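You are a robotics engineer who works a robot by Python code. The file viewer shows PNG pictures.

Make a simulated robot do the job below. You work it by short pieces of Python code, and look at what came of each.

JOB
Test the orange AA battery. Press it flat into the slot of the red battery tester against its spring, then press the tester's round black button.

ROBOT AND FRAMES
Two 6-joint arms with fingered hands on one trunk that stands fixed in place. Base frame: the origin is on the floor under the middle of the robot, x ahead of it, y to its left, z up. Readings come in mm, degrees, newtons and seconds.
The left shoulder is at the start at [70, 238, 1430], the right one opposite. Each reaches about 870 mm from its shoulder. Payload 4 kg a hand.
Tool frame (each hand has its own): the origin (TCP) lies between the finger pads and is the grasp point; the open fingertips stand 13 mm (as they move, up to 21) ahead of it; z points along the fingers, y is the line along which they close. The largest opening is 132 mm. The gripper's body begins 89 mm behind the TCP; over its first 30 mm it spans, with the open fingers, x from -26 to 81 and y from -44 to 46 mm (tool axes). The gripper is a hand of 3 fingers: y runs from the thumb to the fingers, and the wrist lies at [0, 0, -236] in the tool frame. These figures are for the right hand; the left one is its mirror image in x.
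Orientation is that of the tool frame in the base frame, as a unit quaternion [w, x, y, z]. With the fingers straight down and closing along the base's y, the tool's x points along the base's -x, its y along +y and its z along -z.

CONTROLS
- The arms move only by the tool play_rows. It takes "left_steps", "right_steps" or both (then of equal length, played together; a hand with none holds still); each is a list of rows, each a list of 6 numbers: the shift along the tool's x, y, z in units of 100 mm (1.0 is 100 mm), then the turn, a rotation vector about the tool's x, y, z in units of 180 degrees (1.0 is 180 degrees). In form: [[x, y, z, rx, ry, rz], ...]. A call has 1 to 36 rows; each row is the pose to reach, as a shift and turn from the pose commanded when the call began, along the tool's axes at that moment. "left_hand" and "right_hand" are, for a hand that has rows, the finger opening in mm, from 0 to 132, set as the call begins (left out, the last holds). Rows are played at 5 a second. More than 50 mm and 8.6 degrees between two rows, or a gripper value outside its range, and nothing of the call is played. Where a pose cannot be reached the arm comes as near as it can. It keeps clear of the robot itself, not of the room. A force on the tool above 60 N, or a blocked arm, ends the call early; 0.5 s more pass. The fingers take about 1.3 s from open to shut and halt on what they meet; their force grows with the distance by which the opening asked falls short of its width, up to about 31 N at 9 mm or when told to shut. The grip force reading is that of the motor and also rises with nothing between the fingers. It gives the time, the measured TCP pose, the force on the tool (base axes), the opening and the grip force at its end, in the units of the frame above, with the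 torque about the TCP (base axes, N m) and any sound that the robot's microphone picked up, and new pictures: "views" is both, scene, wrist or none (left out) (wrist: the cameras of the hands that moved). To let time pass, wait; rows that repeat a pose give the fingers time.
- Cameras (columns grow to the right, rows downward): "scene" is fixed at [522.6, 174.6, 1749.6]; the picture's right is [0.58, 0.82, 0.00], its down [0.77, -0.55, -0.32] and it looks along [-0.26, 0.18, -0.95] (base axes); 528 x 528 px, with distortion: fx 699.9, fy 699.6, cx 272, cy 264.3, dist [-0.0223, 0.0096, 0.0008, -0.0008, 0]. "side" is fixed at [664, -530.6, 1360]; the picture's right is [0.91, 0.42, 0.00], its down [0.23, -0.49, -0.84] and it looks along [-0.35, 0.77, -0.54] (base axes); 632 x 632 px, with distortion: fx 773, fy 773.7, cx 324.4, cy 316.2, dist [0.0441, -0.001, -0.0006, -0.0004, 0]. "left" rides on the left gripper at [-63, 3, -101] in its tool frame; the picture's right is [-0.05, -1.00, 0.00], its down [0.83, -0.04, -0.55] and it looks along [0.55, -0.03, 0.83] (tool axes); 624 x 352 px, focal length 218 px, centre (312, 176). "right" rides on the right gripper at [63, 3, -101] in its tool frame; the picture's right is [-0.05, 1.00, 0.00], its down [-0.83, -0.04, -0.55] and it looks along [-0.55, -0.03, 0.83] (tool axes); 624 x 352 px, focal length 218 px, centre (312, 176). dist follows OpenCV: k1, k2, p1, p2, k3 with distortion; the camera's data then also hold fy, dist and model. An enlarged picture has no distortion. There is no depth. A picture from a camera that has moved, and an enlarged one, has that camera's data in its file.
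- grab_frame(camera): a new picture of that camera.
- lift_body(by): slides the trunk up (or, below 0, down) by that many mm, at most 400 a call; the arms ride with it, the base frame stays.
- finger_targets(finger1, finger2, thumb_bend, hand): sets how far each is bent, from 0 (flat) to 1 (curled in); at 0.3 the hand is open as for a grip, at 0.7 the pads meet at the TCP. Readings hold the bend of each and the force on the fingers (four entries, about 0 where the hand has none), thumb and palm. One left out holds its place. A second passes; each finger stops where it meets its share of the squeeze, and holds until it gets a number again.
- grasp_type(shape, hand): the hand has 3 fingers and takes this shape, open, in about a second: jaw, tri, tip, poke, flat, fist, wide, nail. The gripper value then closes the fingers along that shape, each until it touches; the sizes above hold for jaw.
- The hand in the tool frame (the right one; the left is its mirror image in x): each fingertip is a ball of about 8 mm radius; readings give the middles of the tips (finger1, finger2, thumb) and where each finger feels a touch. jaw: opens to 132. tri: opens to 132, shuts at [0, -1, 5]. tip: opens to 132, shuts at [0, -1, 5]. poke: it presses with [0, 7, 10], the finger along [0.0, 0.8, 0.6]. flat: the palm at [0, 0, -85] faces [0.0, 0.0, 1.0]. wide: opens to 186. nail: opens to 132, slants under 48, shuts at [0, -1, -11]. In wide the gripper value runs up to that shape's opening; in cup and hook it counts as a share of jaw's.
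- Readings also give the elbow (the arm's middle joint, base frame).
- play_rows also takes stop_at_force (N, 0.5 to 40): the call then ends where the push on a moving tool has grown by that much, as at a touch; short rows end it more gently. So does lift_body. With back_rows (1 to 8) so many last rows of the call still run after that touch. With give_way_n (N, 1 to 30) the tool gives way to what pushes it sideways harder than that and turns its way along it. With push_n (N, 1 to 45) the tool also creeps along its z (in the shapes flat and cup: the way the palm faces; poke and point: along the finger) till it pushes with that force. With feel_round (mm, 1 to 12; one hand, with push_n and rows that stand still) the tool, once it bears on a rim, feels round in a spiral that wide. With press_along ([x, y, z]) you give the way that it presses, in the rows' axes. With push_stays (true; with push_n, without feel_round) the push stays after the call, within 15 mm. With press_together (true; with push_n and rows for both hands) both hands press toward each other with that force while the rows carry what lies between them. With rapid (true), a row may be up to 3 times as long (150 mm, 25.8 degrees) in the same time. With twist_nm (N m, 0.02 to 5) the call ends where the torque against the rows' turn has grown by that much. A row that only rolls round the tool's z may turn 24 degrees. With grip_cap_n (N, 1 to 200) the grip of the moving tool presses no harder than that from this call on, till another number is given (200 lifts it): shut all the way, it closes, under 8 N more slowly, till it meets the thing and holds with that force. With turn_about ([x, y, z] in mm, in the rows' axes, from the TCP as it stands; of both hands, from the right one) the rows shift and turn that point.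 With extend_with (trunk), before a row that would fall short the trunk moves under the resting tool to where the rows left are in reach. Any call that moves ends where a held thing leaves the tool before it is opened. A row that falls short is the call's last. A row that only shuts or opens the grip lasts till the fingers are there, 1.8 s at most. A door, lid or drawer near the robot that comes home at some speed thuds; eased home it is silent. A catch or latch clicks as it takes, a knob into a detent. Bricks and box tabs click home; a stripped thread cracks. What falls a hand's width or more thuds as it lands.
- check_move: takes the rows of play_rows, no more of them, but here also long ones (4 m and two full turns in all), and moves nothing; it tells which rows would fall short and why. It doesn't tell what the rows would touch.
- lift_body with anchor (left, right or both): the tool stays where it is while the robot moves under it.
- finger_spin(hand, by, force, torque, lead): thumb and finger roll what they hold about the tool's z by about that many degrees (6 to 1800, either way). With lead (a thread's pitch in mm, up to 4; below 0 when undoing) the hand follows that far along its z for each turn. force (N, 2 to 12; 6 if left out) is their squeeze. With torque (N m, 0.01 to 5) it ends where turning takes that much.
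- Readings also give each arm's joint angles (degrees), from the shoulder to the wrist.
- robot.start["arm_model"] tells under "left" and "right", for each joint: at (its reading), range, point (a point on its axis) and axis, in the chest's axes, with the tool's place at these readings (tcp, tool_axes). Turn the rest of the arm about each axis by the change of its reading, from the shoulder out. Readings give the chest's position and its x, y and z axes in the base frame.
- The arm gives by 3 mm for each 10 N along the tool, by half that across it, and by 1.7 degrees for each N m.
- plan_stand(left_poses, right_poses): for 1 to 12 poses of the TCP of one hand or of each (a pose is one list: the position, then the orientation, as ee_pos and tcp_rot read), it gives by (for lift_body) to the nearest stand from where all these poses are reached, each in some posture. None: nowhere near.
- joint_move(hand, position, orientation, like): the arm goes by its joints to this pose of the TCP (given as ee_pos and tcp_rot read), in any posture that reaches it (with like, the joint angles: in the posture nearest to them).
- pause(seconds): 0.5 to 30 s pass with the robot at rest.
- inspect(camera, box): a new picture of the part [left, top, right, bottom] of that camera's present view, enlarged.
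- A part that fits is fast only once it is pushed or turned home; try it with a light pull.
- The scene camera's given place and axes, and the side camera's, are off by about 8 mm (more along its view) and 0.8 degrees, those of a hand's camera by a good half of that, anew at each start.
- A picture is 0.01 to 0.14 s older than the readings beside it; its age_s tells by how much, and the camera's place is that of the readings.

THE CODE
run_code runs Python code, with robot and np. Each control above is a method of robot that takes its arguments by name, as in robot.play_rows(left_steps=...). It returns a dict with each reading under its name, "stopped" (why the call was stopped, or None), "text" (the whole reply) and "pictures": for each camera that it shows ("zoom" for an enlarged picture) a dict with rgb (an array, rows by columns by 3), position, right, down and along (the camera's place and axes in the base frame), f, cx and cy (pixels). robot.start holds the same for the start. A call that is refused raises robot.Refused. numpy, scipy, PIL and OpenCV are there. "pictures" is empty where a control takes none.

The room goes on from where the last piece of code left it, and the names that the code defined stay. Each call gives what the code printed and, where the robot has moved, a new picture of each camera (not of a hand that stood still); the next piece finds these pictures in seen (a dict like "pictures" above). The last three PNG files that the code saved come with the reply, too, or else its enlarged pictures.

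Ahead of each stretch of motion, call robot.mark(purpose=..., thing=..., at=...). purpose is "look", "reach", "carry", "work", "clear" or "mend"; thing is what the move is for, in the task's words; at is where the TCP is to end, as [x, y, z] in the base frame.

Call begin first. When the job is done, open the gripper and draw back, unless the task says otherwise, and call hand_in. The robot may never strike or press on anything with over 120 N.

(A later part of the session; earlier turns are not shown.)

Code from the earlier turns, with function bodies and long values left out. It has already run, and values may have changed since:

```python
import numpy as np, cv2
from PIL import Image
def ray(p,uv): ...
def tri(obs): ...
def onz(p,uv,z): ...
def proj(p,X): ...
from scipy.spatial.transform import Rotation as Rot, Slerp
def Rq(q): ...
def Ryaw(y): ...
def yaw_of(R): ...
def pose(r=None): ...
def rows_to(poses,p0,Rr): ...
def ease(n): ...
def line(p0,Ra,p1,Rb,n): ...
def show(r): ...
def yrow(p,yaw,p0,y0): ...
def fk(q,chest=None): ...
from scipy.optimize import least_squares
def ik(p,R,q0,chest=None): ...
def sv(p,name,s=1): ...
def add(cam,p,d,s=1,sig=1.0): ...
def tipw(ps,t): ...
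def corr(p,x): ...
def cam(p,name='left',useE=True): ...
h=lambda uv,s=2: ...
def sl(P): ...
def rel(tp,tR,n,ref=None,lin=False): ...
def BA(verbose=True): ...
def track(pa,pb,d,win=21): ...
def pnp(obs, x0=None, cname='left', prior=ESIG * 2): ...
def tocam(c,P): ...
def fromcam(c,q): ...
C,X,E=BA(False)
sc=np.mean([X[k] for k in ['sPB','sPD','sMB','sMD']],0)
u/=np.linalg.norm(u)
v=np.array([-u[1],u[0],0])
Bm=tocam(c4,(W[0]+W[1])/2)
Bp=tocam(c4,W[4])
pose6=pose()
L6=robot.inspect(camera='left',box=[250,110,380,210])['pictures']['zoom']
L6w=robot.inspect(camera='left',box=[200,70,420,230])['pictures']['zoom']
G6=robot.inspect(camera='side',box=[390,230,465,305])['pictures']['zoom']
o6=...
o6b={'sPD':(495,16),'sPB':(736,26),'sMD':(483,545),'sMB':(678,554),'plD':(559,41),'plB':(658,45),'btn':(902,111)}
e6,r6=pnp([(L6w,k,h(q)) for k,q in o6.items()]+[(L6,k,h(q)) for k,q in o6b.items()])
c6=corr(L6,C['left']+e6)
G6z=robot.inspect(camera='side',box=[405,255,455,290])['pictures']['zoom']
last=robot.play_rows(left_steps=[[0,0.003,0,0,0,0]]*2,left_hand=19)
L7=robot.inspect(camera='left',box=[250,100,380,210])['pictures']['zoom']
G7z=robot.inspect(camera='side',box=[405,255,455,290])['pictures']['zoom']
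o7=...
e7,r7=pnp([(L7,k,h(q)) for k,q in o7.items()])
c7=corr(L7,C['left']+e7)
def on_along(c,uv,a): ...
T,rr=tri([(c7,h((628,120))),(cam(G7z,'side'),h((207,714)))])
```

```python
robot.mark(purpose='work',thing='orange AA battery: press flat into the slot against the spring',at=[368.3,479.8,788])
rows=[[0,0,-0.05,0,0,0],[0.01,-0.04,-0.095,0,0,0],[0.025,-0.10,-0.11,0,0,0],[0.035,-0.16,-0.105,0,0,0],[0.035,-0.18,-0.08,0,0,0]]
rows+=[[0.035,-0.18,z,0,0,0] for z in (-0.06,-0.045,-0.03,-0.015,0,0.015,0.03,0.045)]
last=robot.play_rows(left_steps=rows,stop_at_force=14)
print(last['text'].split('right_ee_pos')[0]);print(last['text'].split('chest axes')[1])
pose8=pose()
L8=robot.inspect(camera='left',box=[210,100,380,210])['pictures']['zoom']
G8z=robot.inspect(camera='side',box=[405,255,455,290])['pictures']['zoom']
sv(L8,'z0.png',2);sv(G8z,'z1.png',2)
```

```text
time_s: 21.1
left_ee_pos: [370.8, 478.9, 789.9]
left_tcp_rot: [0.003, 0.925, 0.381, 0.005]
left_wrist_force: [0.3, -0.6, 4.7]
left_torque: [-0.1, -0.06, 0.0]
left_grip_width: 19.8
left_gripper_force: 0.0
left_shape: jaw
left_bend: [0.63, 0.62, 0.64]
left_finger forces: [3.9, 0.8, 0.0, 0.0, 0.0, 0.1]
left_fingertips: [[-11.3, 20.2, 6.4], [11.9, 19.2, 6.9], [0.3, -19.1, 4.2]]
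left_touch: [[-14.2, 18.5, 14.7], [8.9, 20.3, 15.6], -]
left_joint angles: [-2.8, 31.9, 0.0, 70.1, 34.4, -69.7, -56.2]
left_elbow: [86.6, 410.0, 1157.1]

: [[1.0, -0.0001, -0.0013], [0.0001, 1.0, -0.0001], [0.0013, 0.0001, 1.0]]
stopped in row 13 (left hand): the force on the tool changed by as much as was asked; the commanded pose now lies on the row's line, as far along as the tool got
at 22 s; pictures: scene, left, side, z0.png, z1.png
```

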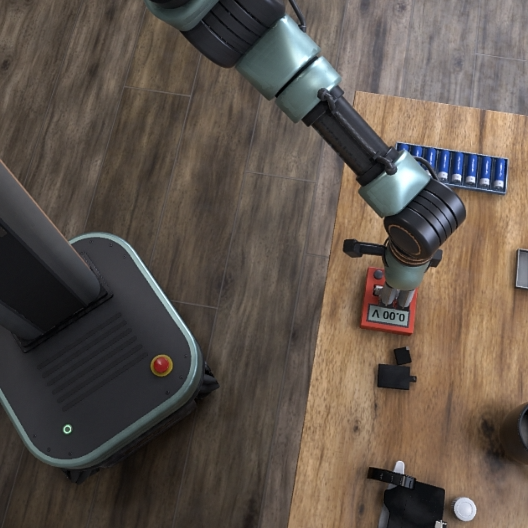

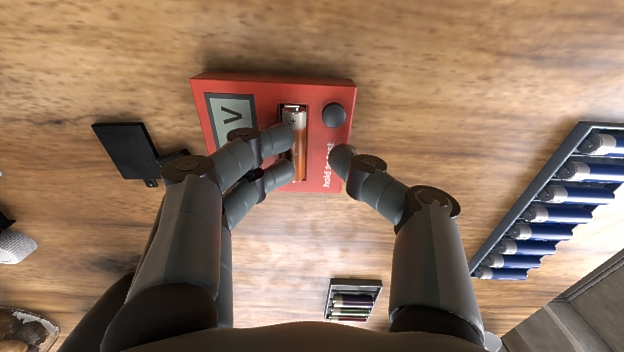

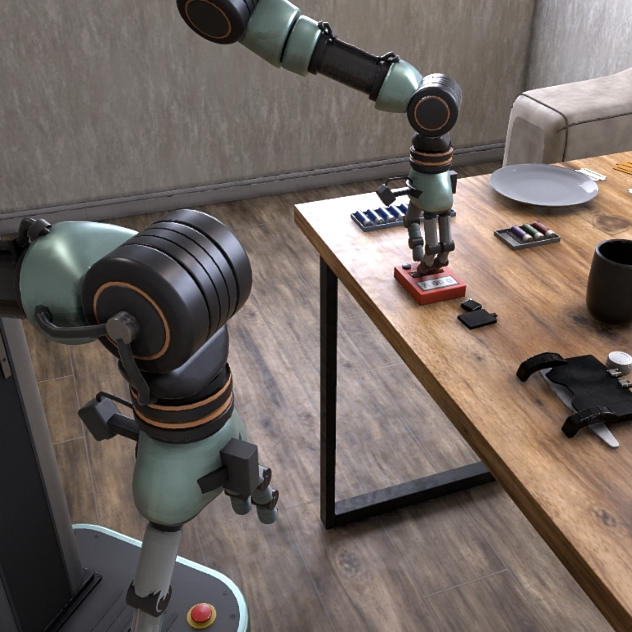

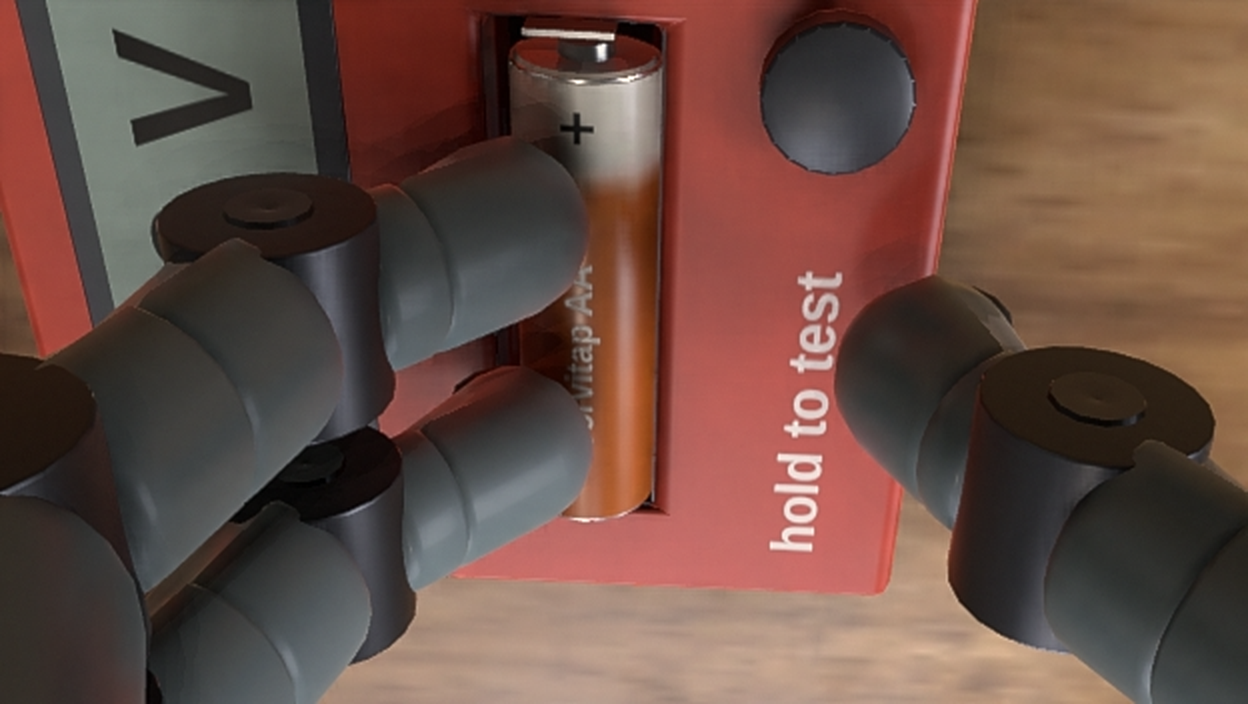

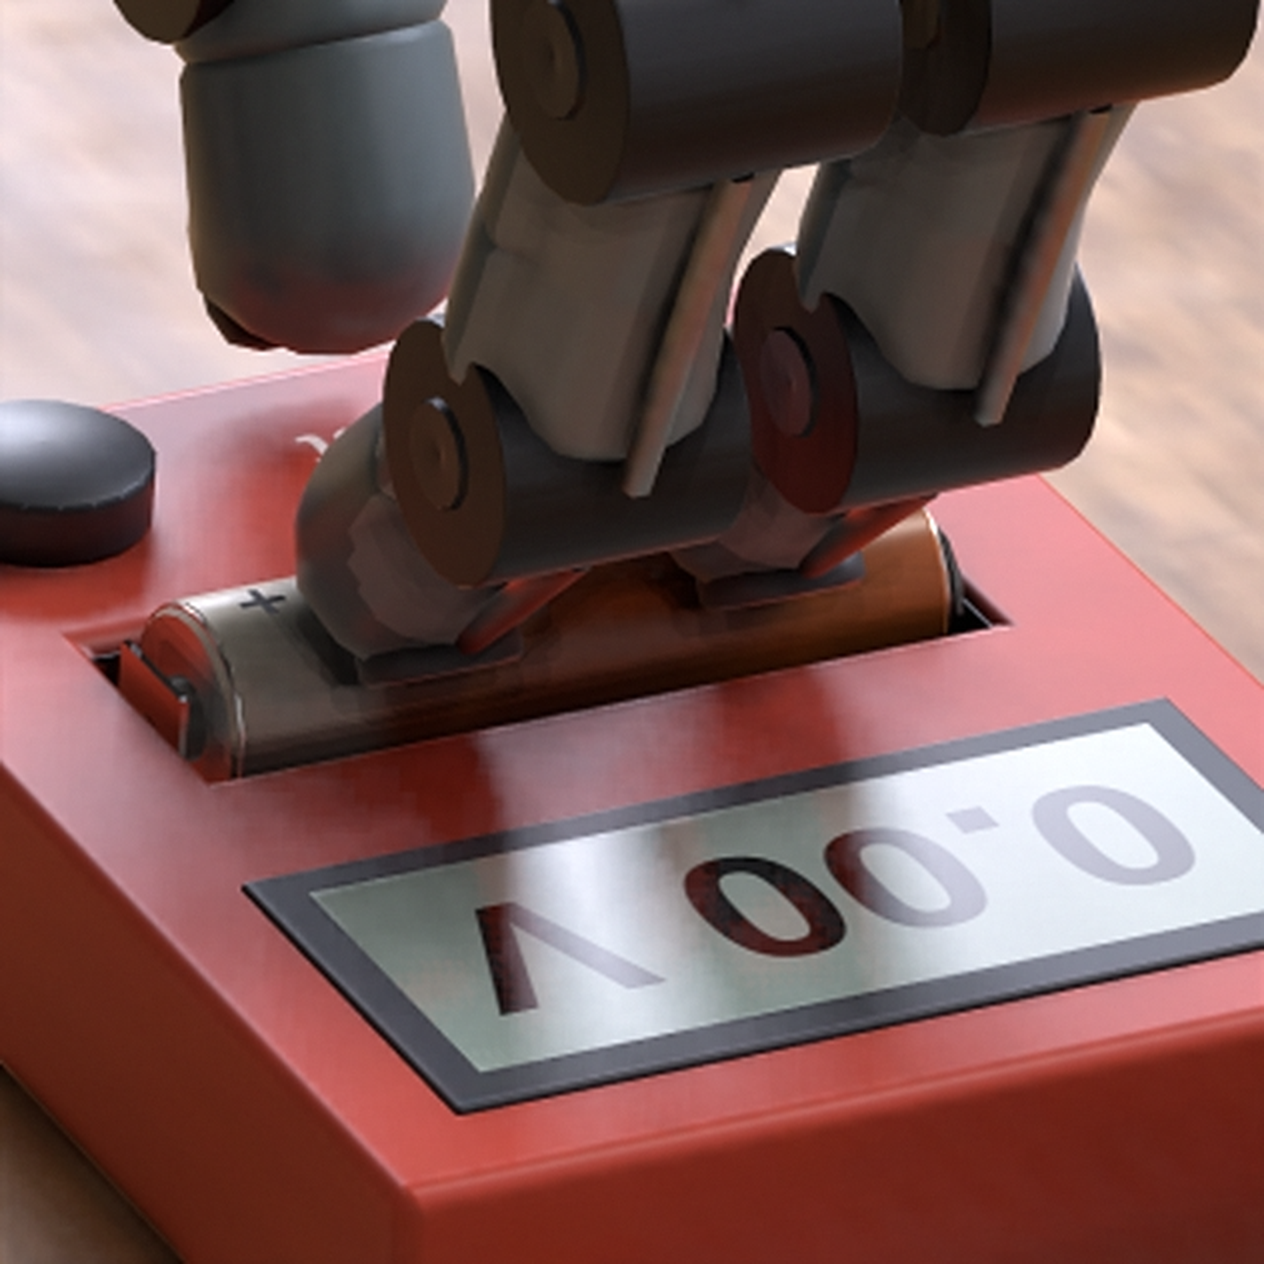

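```python
print([k for k in last.keys()]);print([l for l in last['text'].split('\n') if not l.startswith(('left_','right_'))])
G8w=robot.inspect(camera='side',box=[385,255,475,310])['pictures']['zoom']
G8m=robot.inspect(camera='side',box=[430,262,452,278])['pictures']['zoom']
L8w=robot.inspect(camera='left',box=[180,62,380,202])['pictures']['zoom']
sv(G8w,'z0.png',2);sv(G8m,'z1.png',2);sv(L8w,'z2.png',2)
```

```text
['stopped', 'text', 'time_s', 'left_ee_pos', 'left_tcp_rot', 'left_wrist_force', 'left_torque', 'left_grip_width', 'left_gripper_force', 'left_shape', 'left_bend', 'left_finger forces', 'left_fingertips', 'left_touch', 'left_joint angles', 'left_elbow', 'right_ee_pos', 'right_tcp_rot', 'right_wrist_force', 'right_torque', 'right_grip_width', 'right_gripper_force', 'right_shape', 'right_bend', 'right_finger forces', 'right_fingertips', 'right_joint angles', 'right_elbow', "left joints allow a turn about the tool's z of", 'trunk travel left (down, up)', 'chest position', 'chest axes', 'stopped in row 13 (left hand)', 'pictures']
['time_s: 21.1', "left joints allow a turn about the tool's z of: [110.0, -220.0]", 'trunk travel left (down, up): [-875.0, 65.0]', 'chest position: [1.6, -0.3, 1427.9]', 'chest axes: [[1.0, -0.0001, -0.0013], [0.0001, 1.0, -0.0001], [0.0013, 0.0001, 1.0]]', "stopped in row 13 (left hand): the force on the tool changed by as much as was asked; the commanded pose now lies on the row's line, as far along as the tool got"]
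at 22 s; pictures: z0.png, z1.png, z2.png
```

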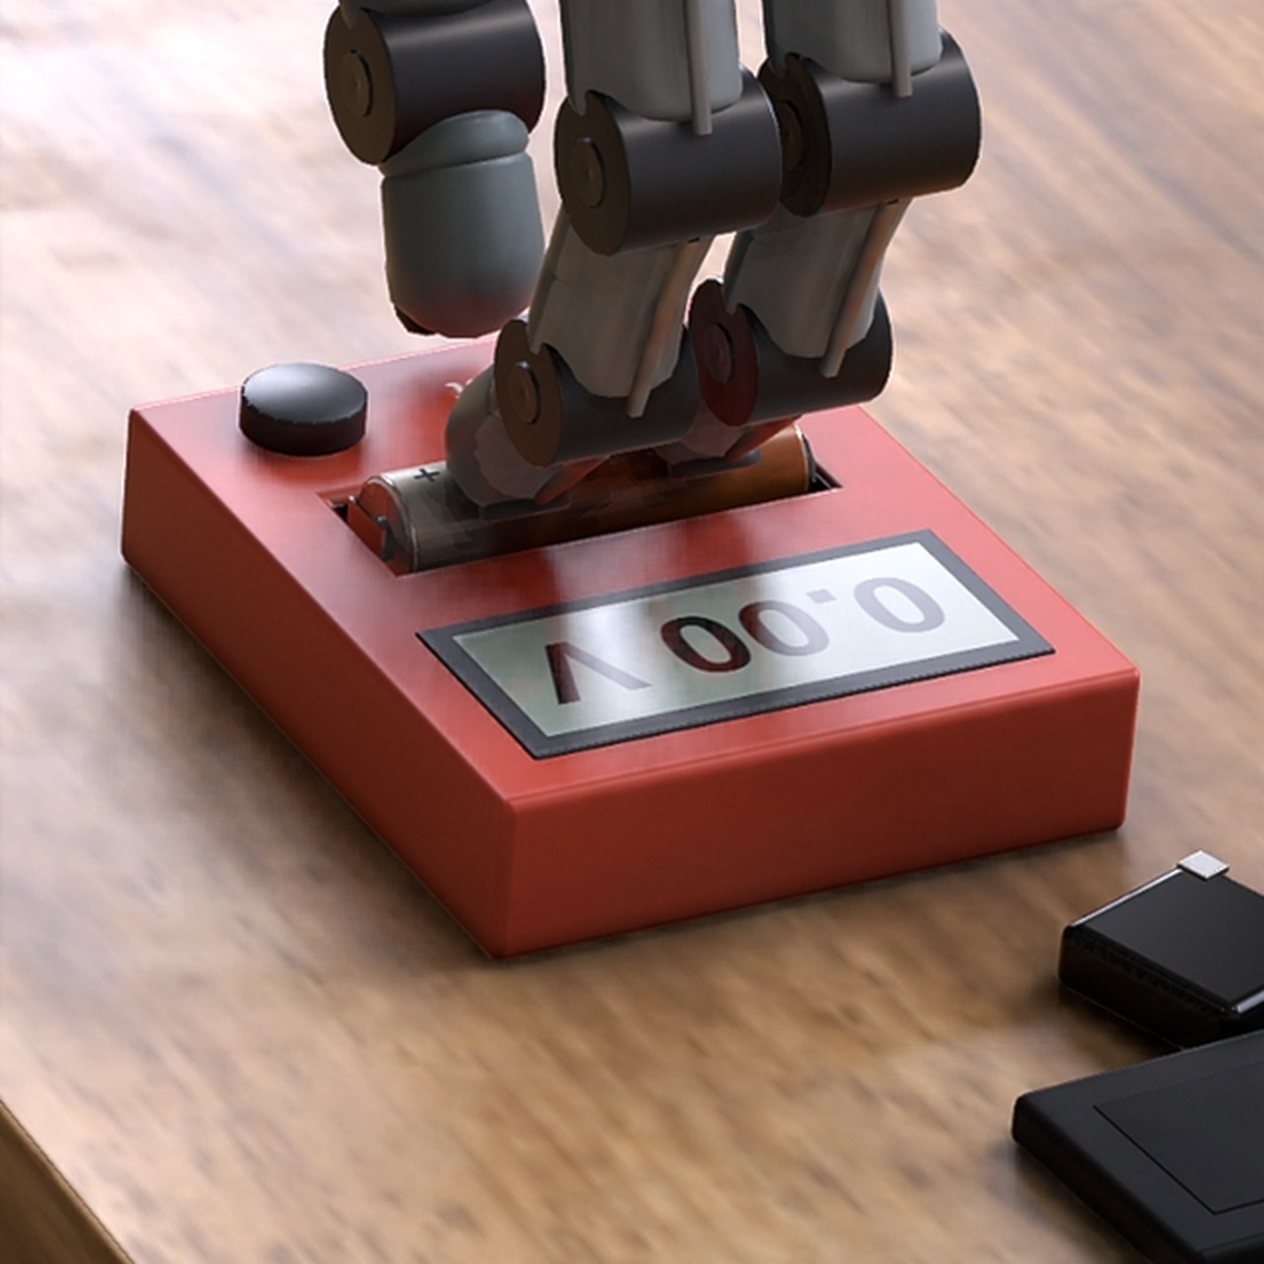

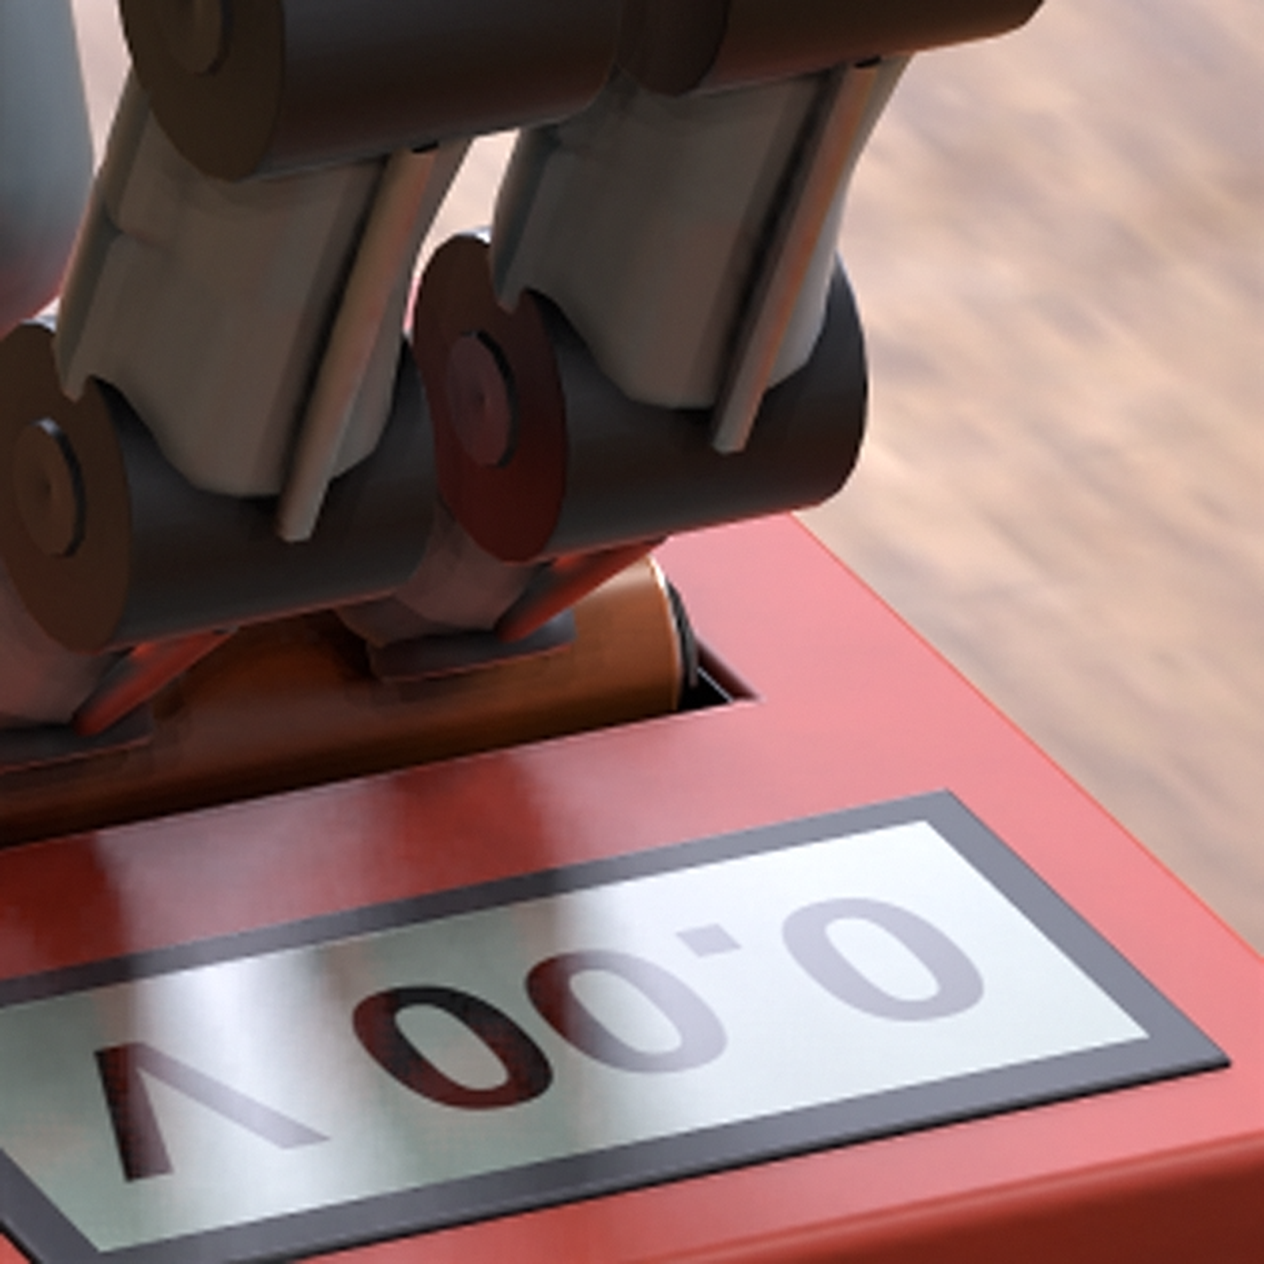

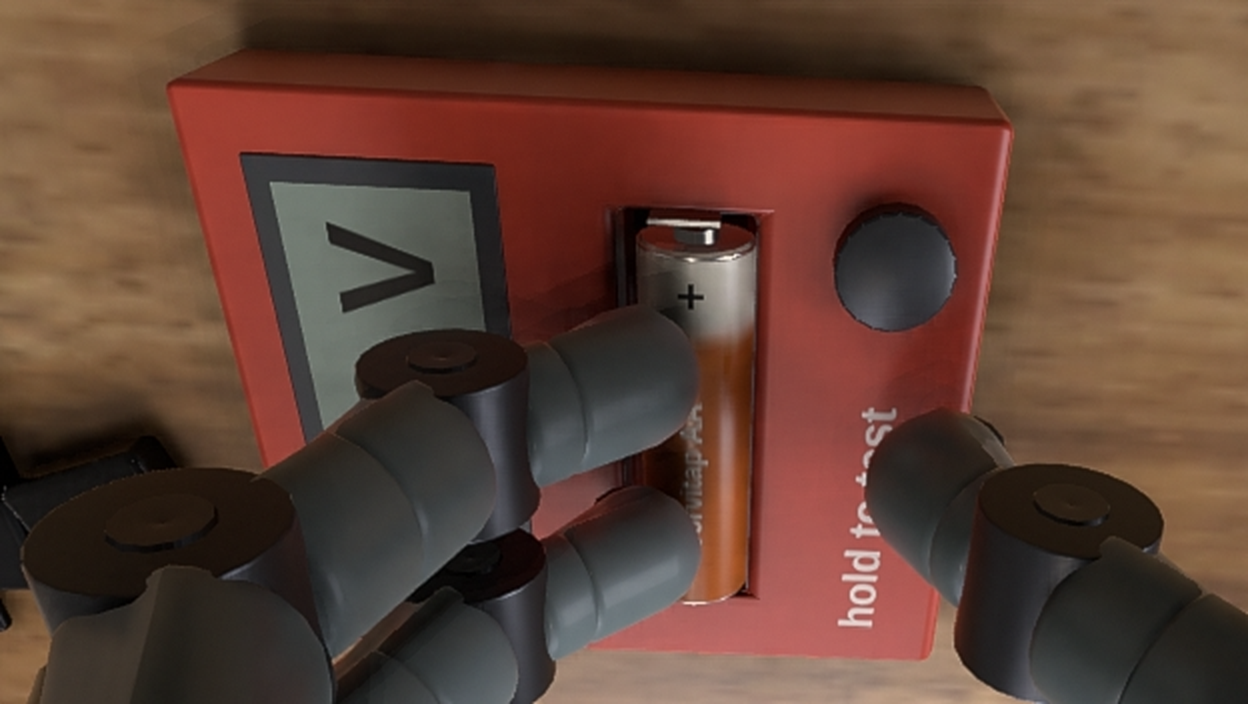

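```python
rr_=robot.inspect(camera='side',box=[405,255,455,290]);G9z=rr_['pictures']['zoom'];print(rr_['text'][:700])
L9=robot.inspect(camera='left',box=[210,100,380,210])['pictures']['zoom']
sv(G9z,'z0.png',2);sv(L9,'z1.png',2)
oS={'dP':(415,632),'dD':(534,758),'dM':(930,529),'dC':(1055,652),'sPB':(315,493),'sPD':(398,576),'sMD':(844,488),'btn':(304,390),'A':(132,410),'C':(1139,671),'D':(514,803)}
cs=cam(G8w,'side')
def move(P,x):
    Q=Rot.from_euler('z',x[2],degrees=True).as_matrix();return sc+Q@(np.array(P)-sc)+[x[0],x[1],0]
s=least_squares(lambda x:np.concatenate([proj(cs,move(X[k],x))-h(q) for k,q in oS.items()]),np.zeros(3),loss='soft_l1');xt=s.x;print('tester moved',np.round(xt,2).tolist(),np.round(s.fun,1))
oL={'dD':(240,152),'dDi':(270,182),'dP':(495,165),'dPi':(469,190),'sPD':(605,205),'sPB':(776,211),'sMB':(760,598),'plD':(649,221),'plB':(721,224),'btn':(897,271),'A':(1012,127),'D':(169,85),'Db':(245,48),'Ab':(984,86),'B':(931,658)}
e8,r8=pnp([(L8w,k,h(q)) for k,q in oL.items()],prior=np.array([10,10,10,2,2,2]));print(np.round(e8,2).tolist(),r8)
c8=corr(L8w,C['left']+e8)  # camera relative to the tester in its old place
Q=Rot.from_euler('z',-xt[2],degrees=True).as_matrix()
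cs2=dict(cs);cs2['position']=sc+Q@(cs['position']-[xt[0],xt[1],0]-sc)
for k in ('right','down','along'): cs2[k]=Q@cs[k]
T,rr=tri([(c8,h((691,297))),(cs2,h((428,475)))]);print('+ mark',sl(T),rr)
# project a seated battery for comparison
im=cv2.resize(G8w['rgb'],None,fx=2,fy=2,interpolation=cv2.INTER_CUBIC);im2=cv2.resize(L8w['rgb'],None,fx=2,fy=2,interpolation=cv2.INTER_CUBIC)
for a_ in (-23.2,24.8):
    for th in np.linspace(0,2*np.pi,40):
        P=sc+u*a_+v*(0.8+7.05*np.cos(th))+np.array([0,0,-1.7+7.05*np.sin(th)])
        cv2.circle(im,tuple(int(round(t)) for t in proj(cs2,P)*2+.5),1,(0,255,0),-1)
Image.fromarray(im[380:640,280:900]).resize((1240,520),Image.LANCZOS).save('z2.png')
```

```text
12.67 times; it has an f, cx and cy of its own
tester moved [-3.16, 3.33, 0.41] [ 0.5  0.1  0.6  0.4 -1.  -0.1  0.2 -0.5  0.9 -0.1 -0.1  0.3  0.1 -0.1
 -0.2  0.8  0.5 -1.1 -0.5 -0.7 -3.1  1.2]
[-4.05, -1.33, -0.72, -0.1, -0.41, 0.41] 1.0842379194531937
+ mark [-18.6   0.6   5.4] [0.1, 0.1]
at 22 s; pictures: z0.png, z1.png, z2.png
```

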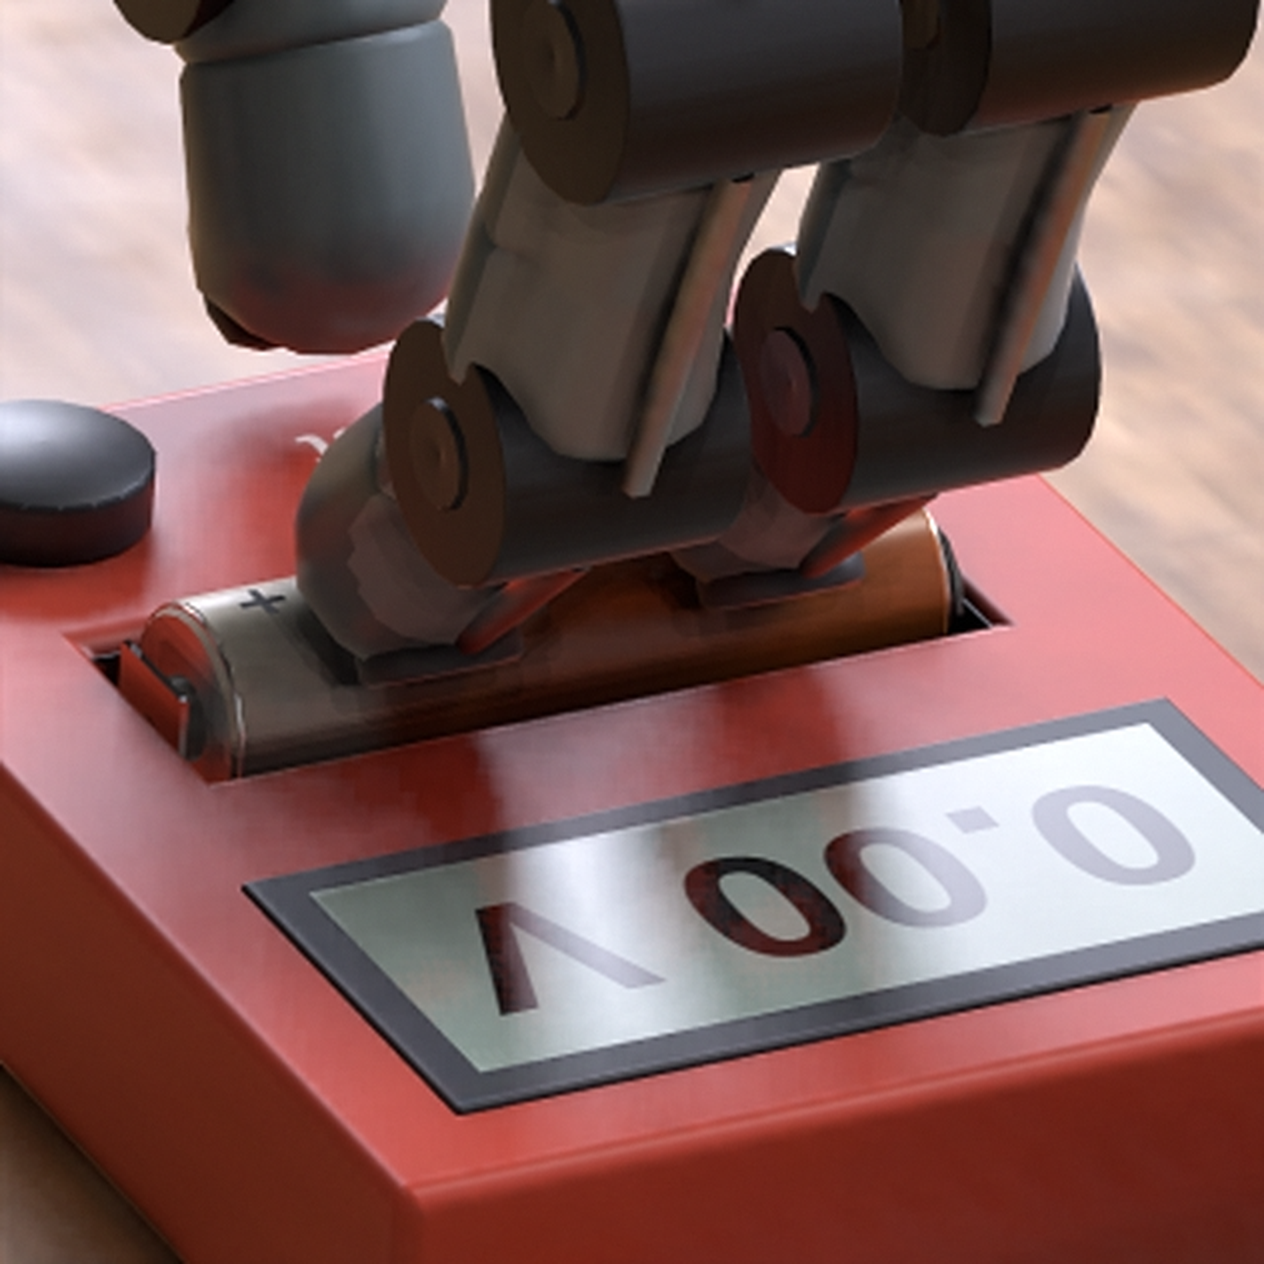

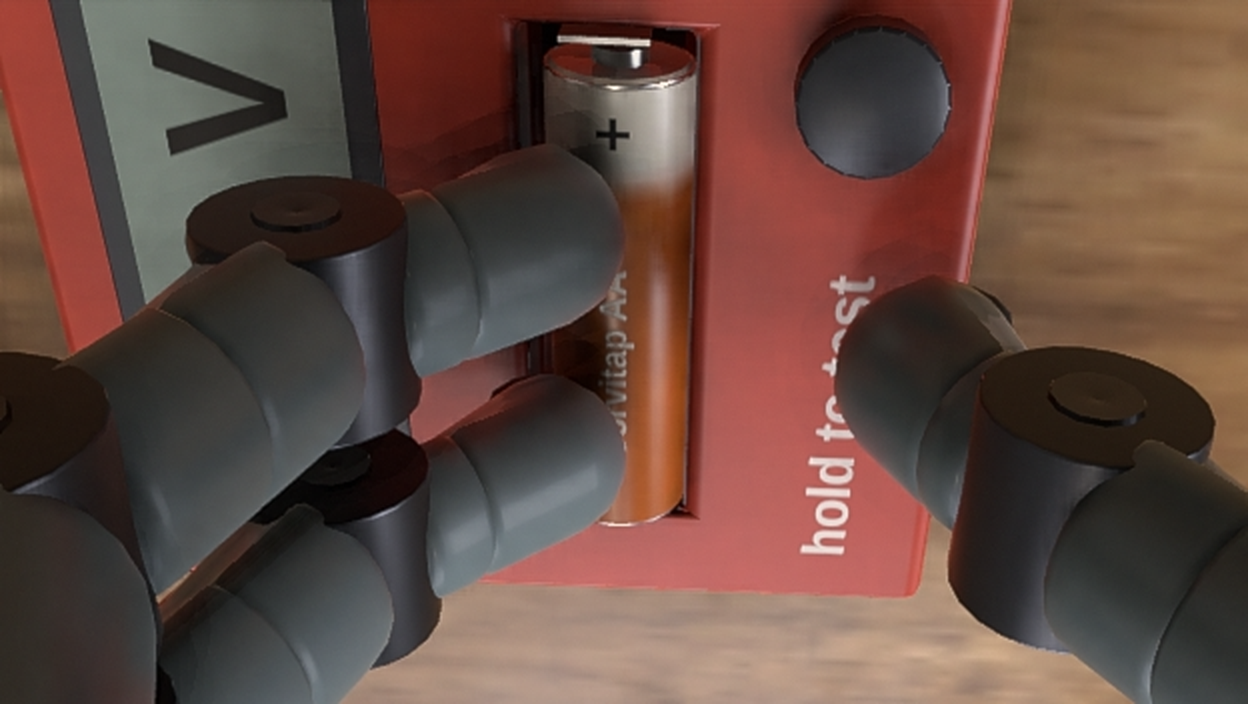

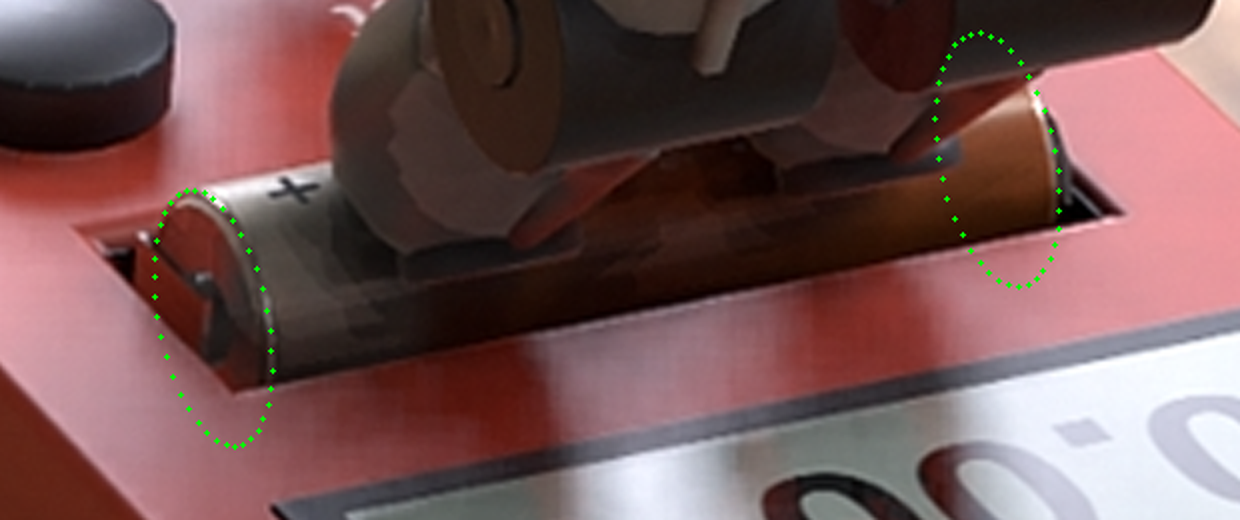

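```python
def tcp_from_cam(p,pref=L6,ps=pose6):
    B=np.array([p['right'],p['down'],p['along']]).T;B0=np.array([pref['right'],pref['down'],pref['along']]).T
    R=B@np.linalg.inv(B0)@ps[1];U,_,Vt=np.linalg.svd(R);R=U@Vt
    return np.array(p['position'])-R@(ps[1].T@(np.array(pref['position'])-ps[0])),R
pn,Rn=tcp_from_cam(L9);print(pn,yaw_of(Rn),np.round(Rn[:,2],3).tolist())
btn=move(X['btn'],xt);print('button',btn)
# button relative to the tool, from the hand camera's own view
cb=corr(L8w,C['left']+np.mean([e6,e7],0));bcam=fromcam(cb,tocam(c8,X['btn']));print('by hand camera',bcam)
bt=Rn.T@((btn+bcam)/2-pn);print('in tool',bt)
dx,dy=bt[0]-12,bt[1]-16.0
tgt=pn+Rn@np.array([dx,dy,-2.5]);print(dx,dy,tgt)
robot.mark(purpose='reach',thing="the tester's round black button",at=[float(t) for t in tgt])
rows=[[0,0,-0.05,0,0,0]]
for t,z in zip([.08,.28,.55,.8,.95,1],[-8,-9.5,-9.5,-8,-5.5,-4]): rows.append([dx*t/100,dy*t/100,z/100,0,0,0])
last=robot.play_rows(left_steps=[[float(x) for x in r] for r in rows])
show(last)
pose10=pose()
L10=robot.inspect(camera='left',box=[170,110,360,230])['pictures']['zoom']
G10=robot.inspect(camera='side',box=[378,245,468,305])['pictures']['zoom']
sv(L10,'z0.png',2);sv(G10,'z1.png',2)
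```

```text
[369.  480.3 788. ] -134.85948421712592 [0.012, -0.0, -1.0]
button [345.5 472.1 774.2]
by hand camera [345.  473.1 775.7]
in tool [-22.3 -11.5  12.8]
-34.283298772110996 -27.47808696983806 [325.3 475.3 790. ]
stopped None
time_s 23.9
left_ee_pos [325.6, 472.5, 791.8]
left_tcp_rot [-0.003, 0.924, 0.383, 0.002]
left_wrist_force [-0.3, -0.9, -0.2]
left_torque [0.01, -0.01, -0.01]
left_grip_width 19.1
left_gripper_force 0.1
left_bend [0.64, 0.65, 0.64]
left_finger forces [0.1, 0.0, 0.0, 0.1, 0.1, 0.1]
left_fingertips [[-12.1, 17.3, 5.7], [12.5, 17.3, 5.5], [0.3, -19.1, 4.2]]
left_joint angles [-12.5, 34.8, 0.0, 79.0, 36.3, -68.4, -51.5]
at 24 s; pictures: scene, left, side, z0.png, z1.png
```

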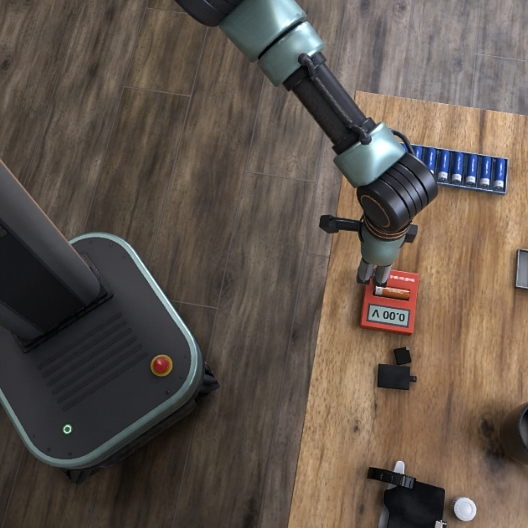

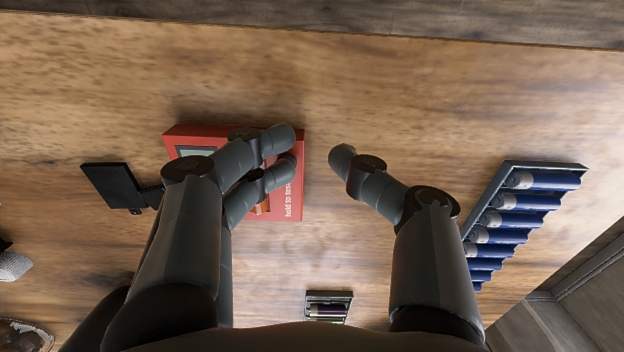

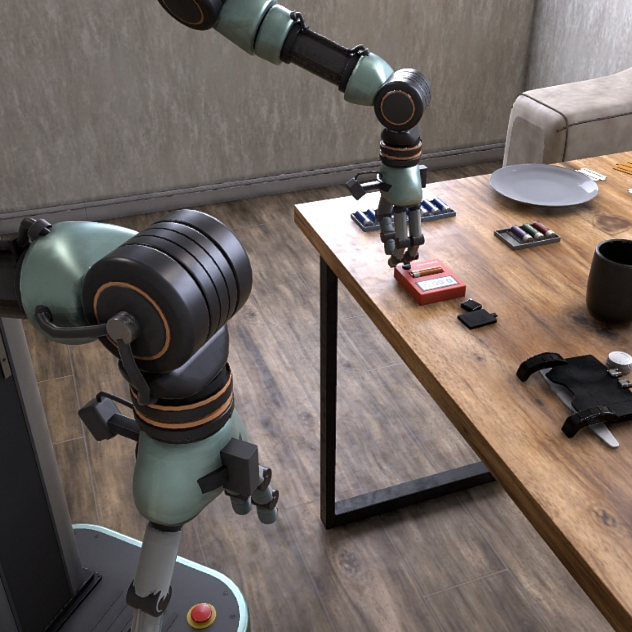

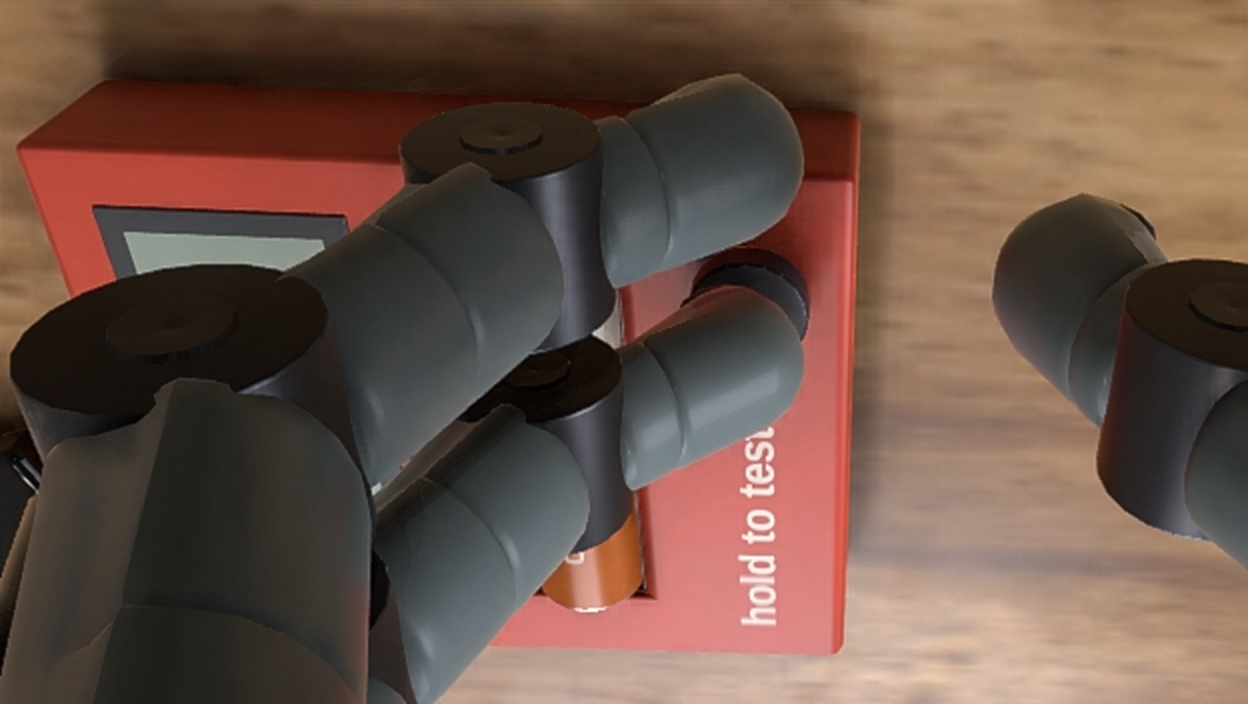

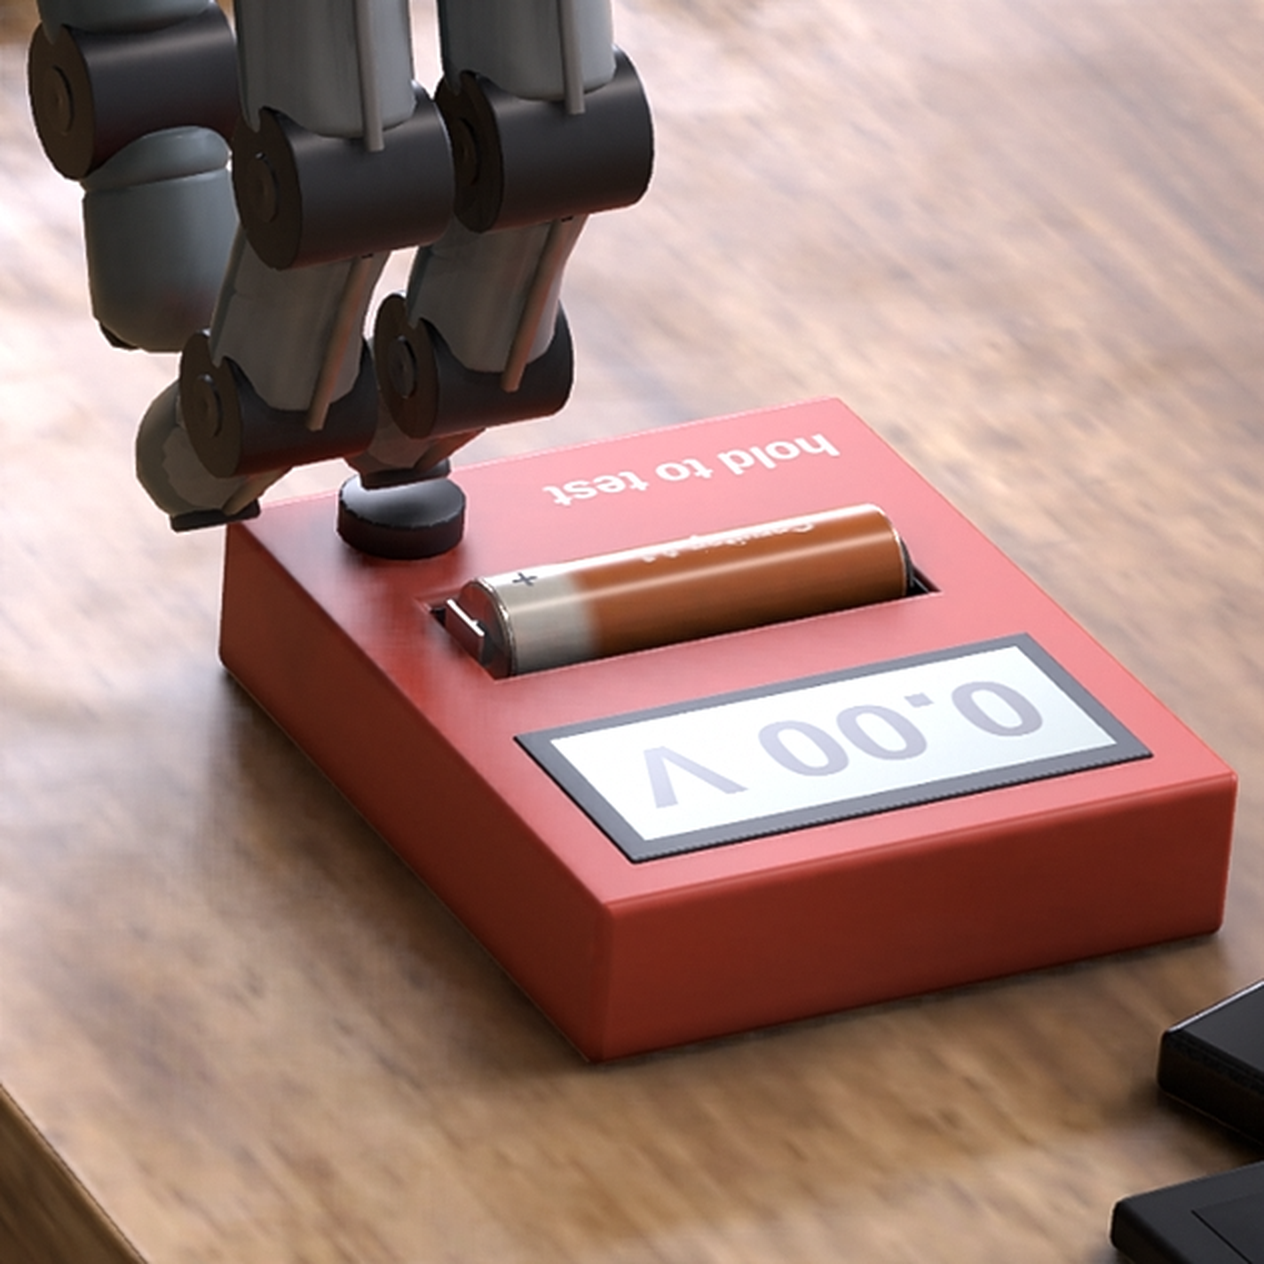

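```python
robot.mark(purpose='work',thing="the tester's round black button: press and hold",at=[324.8,474.2,786])
last=robot.play_rows(left_steps=[[0.005,-0.018,0,0,0,0]]*10,push_n=7,push_stays=True)
print('\n'.join(l for l in last['text'].split('\n') if not l.startswith('right_')))
G11=robot.inspect(camera='side',box=[378,245,468,305])['pictures']['zoom']
S11=robot.inspect(camera='scene',box=[345,255,430,340])['pictures']['zoom']
sv(G11,'z0.png',2);sv(S11,'z1.png')
```

```text
time_s: 26.4
left_ee_pos: [324.2, 475.0, 785.5]
left_tcp_rot: [-0.002, 0.924, 0.382, 0.005]
left_wrist_force: [-1.7, -0.5, 8.5]
left_mean force: [-0.69, -0.54, 6.24]
left_still pressing with: 7
left_torque: [-0.02, -0.13, 0.0]
left_grip_width: 18.8
left_gripper_force: 0.1
left_shape: jaw
left_bend: [0.64, 0.66, 0.64]
left_finger forces: [0.0, 8.5, 0.0, 0.0, 0.0, 0.0]
left_fingertips: [[-12.1, 17.3, 5.7], [12.1, 16.1, 4.8], [0.3, -19.1, 4.2]]
left_touch: [-, [10.9, 14.0, 13.5], -]
left_joint angles: [-12.0, 34.4, 0.0, 77.5, 36.3, -67.3, -52.5]
left_elbow: [44.9, 421.2, 1164.4]
left joints allow a turn about the tool's z of: [120.0, -220.0]
trunk travel left (down, up): [-875.0, 65.0]
chest position: [1.2, -0.9, 1428.7]
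chest axes: [[1.0, 0.0, -0.0006], [0.0, 1.0, 0.0001], [0.0006, -0.0001, 1.0]]
heard: click
at 26 s; pictures: scene, left, side, z0.png, z1.png
```

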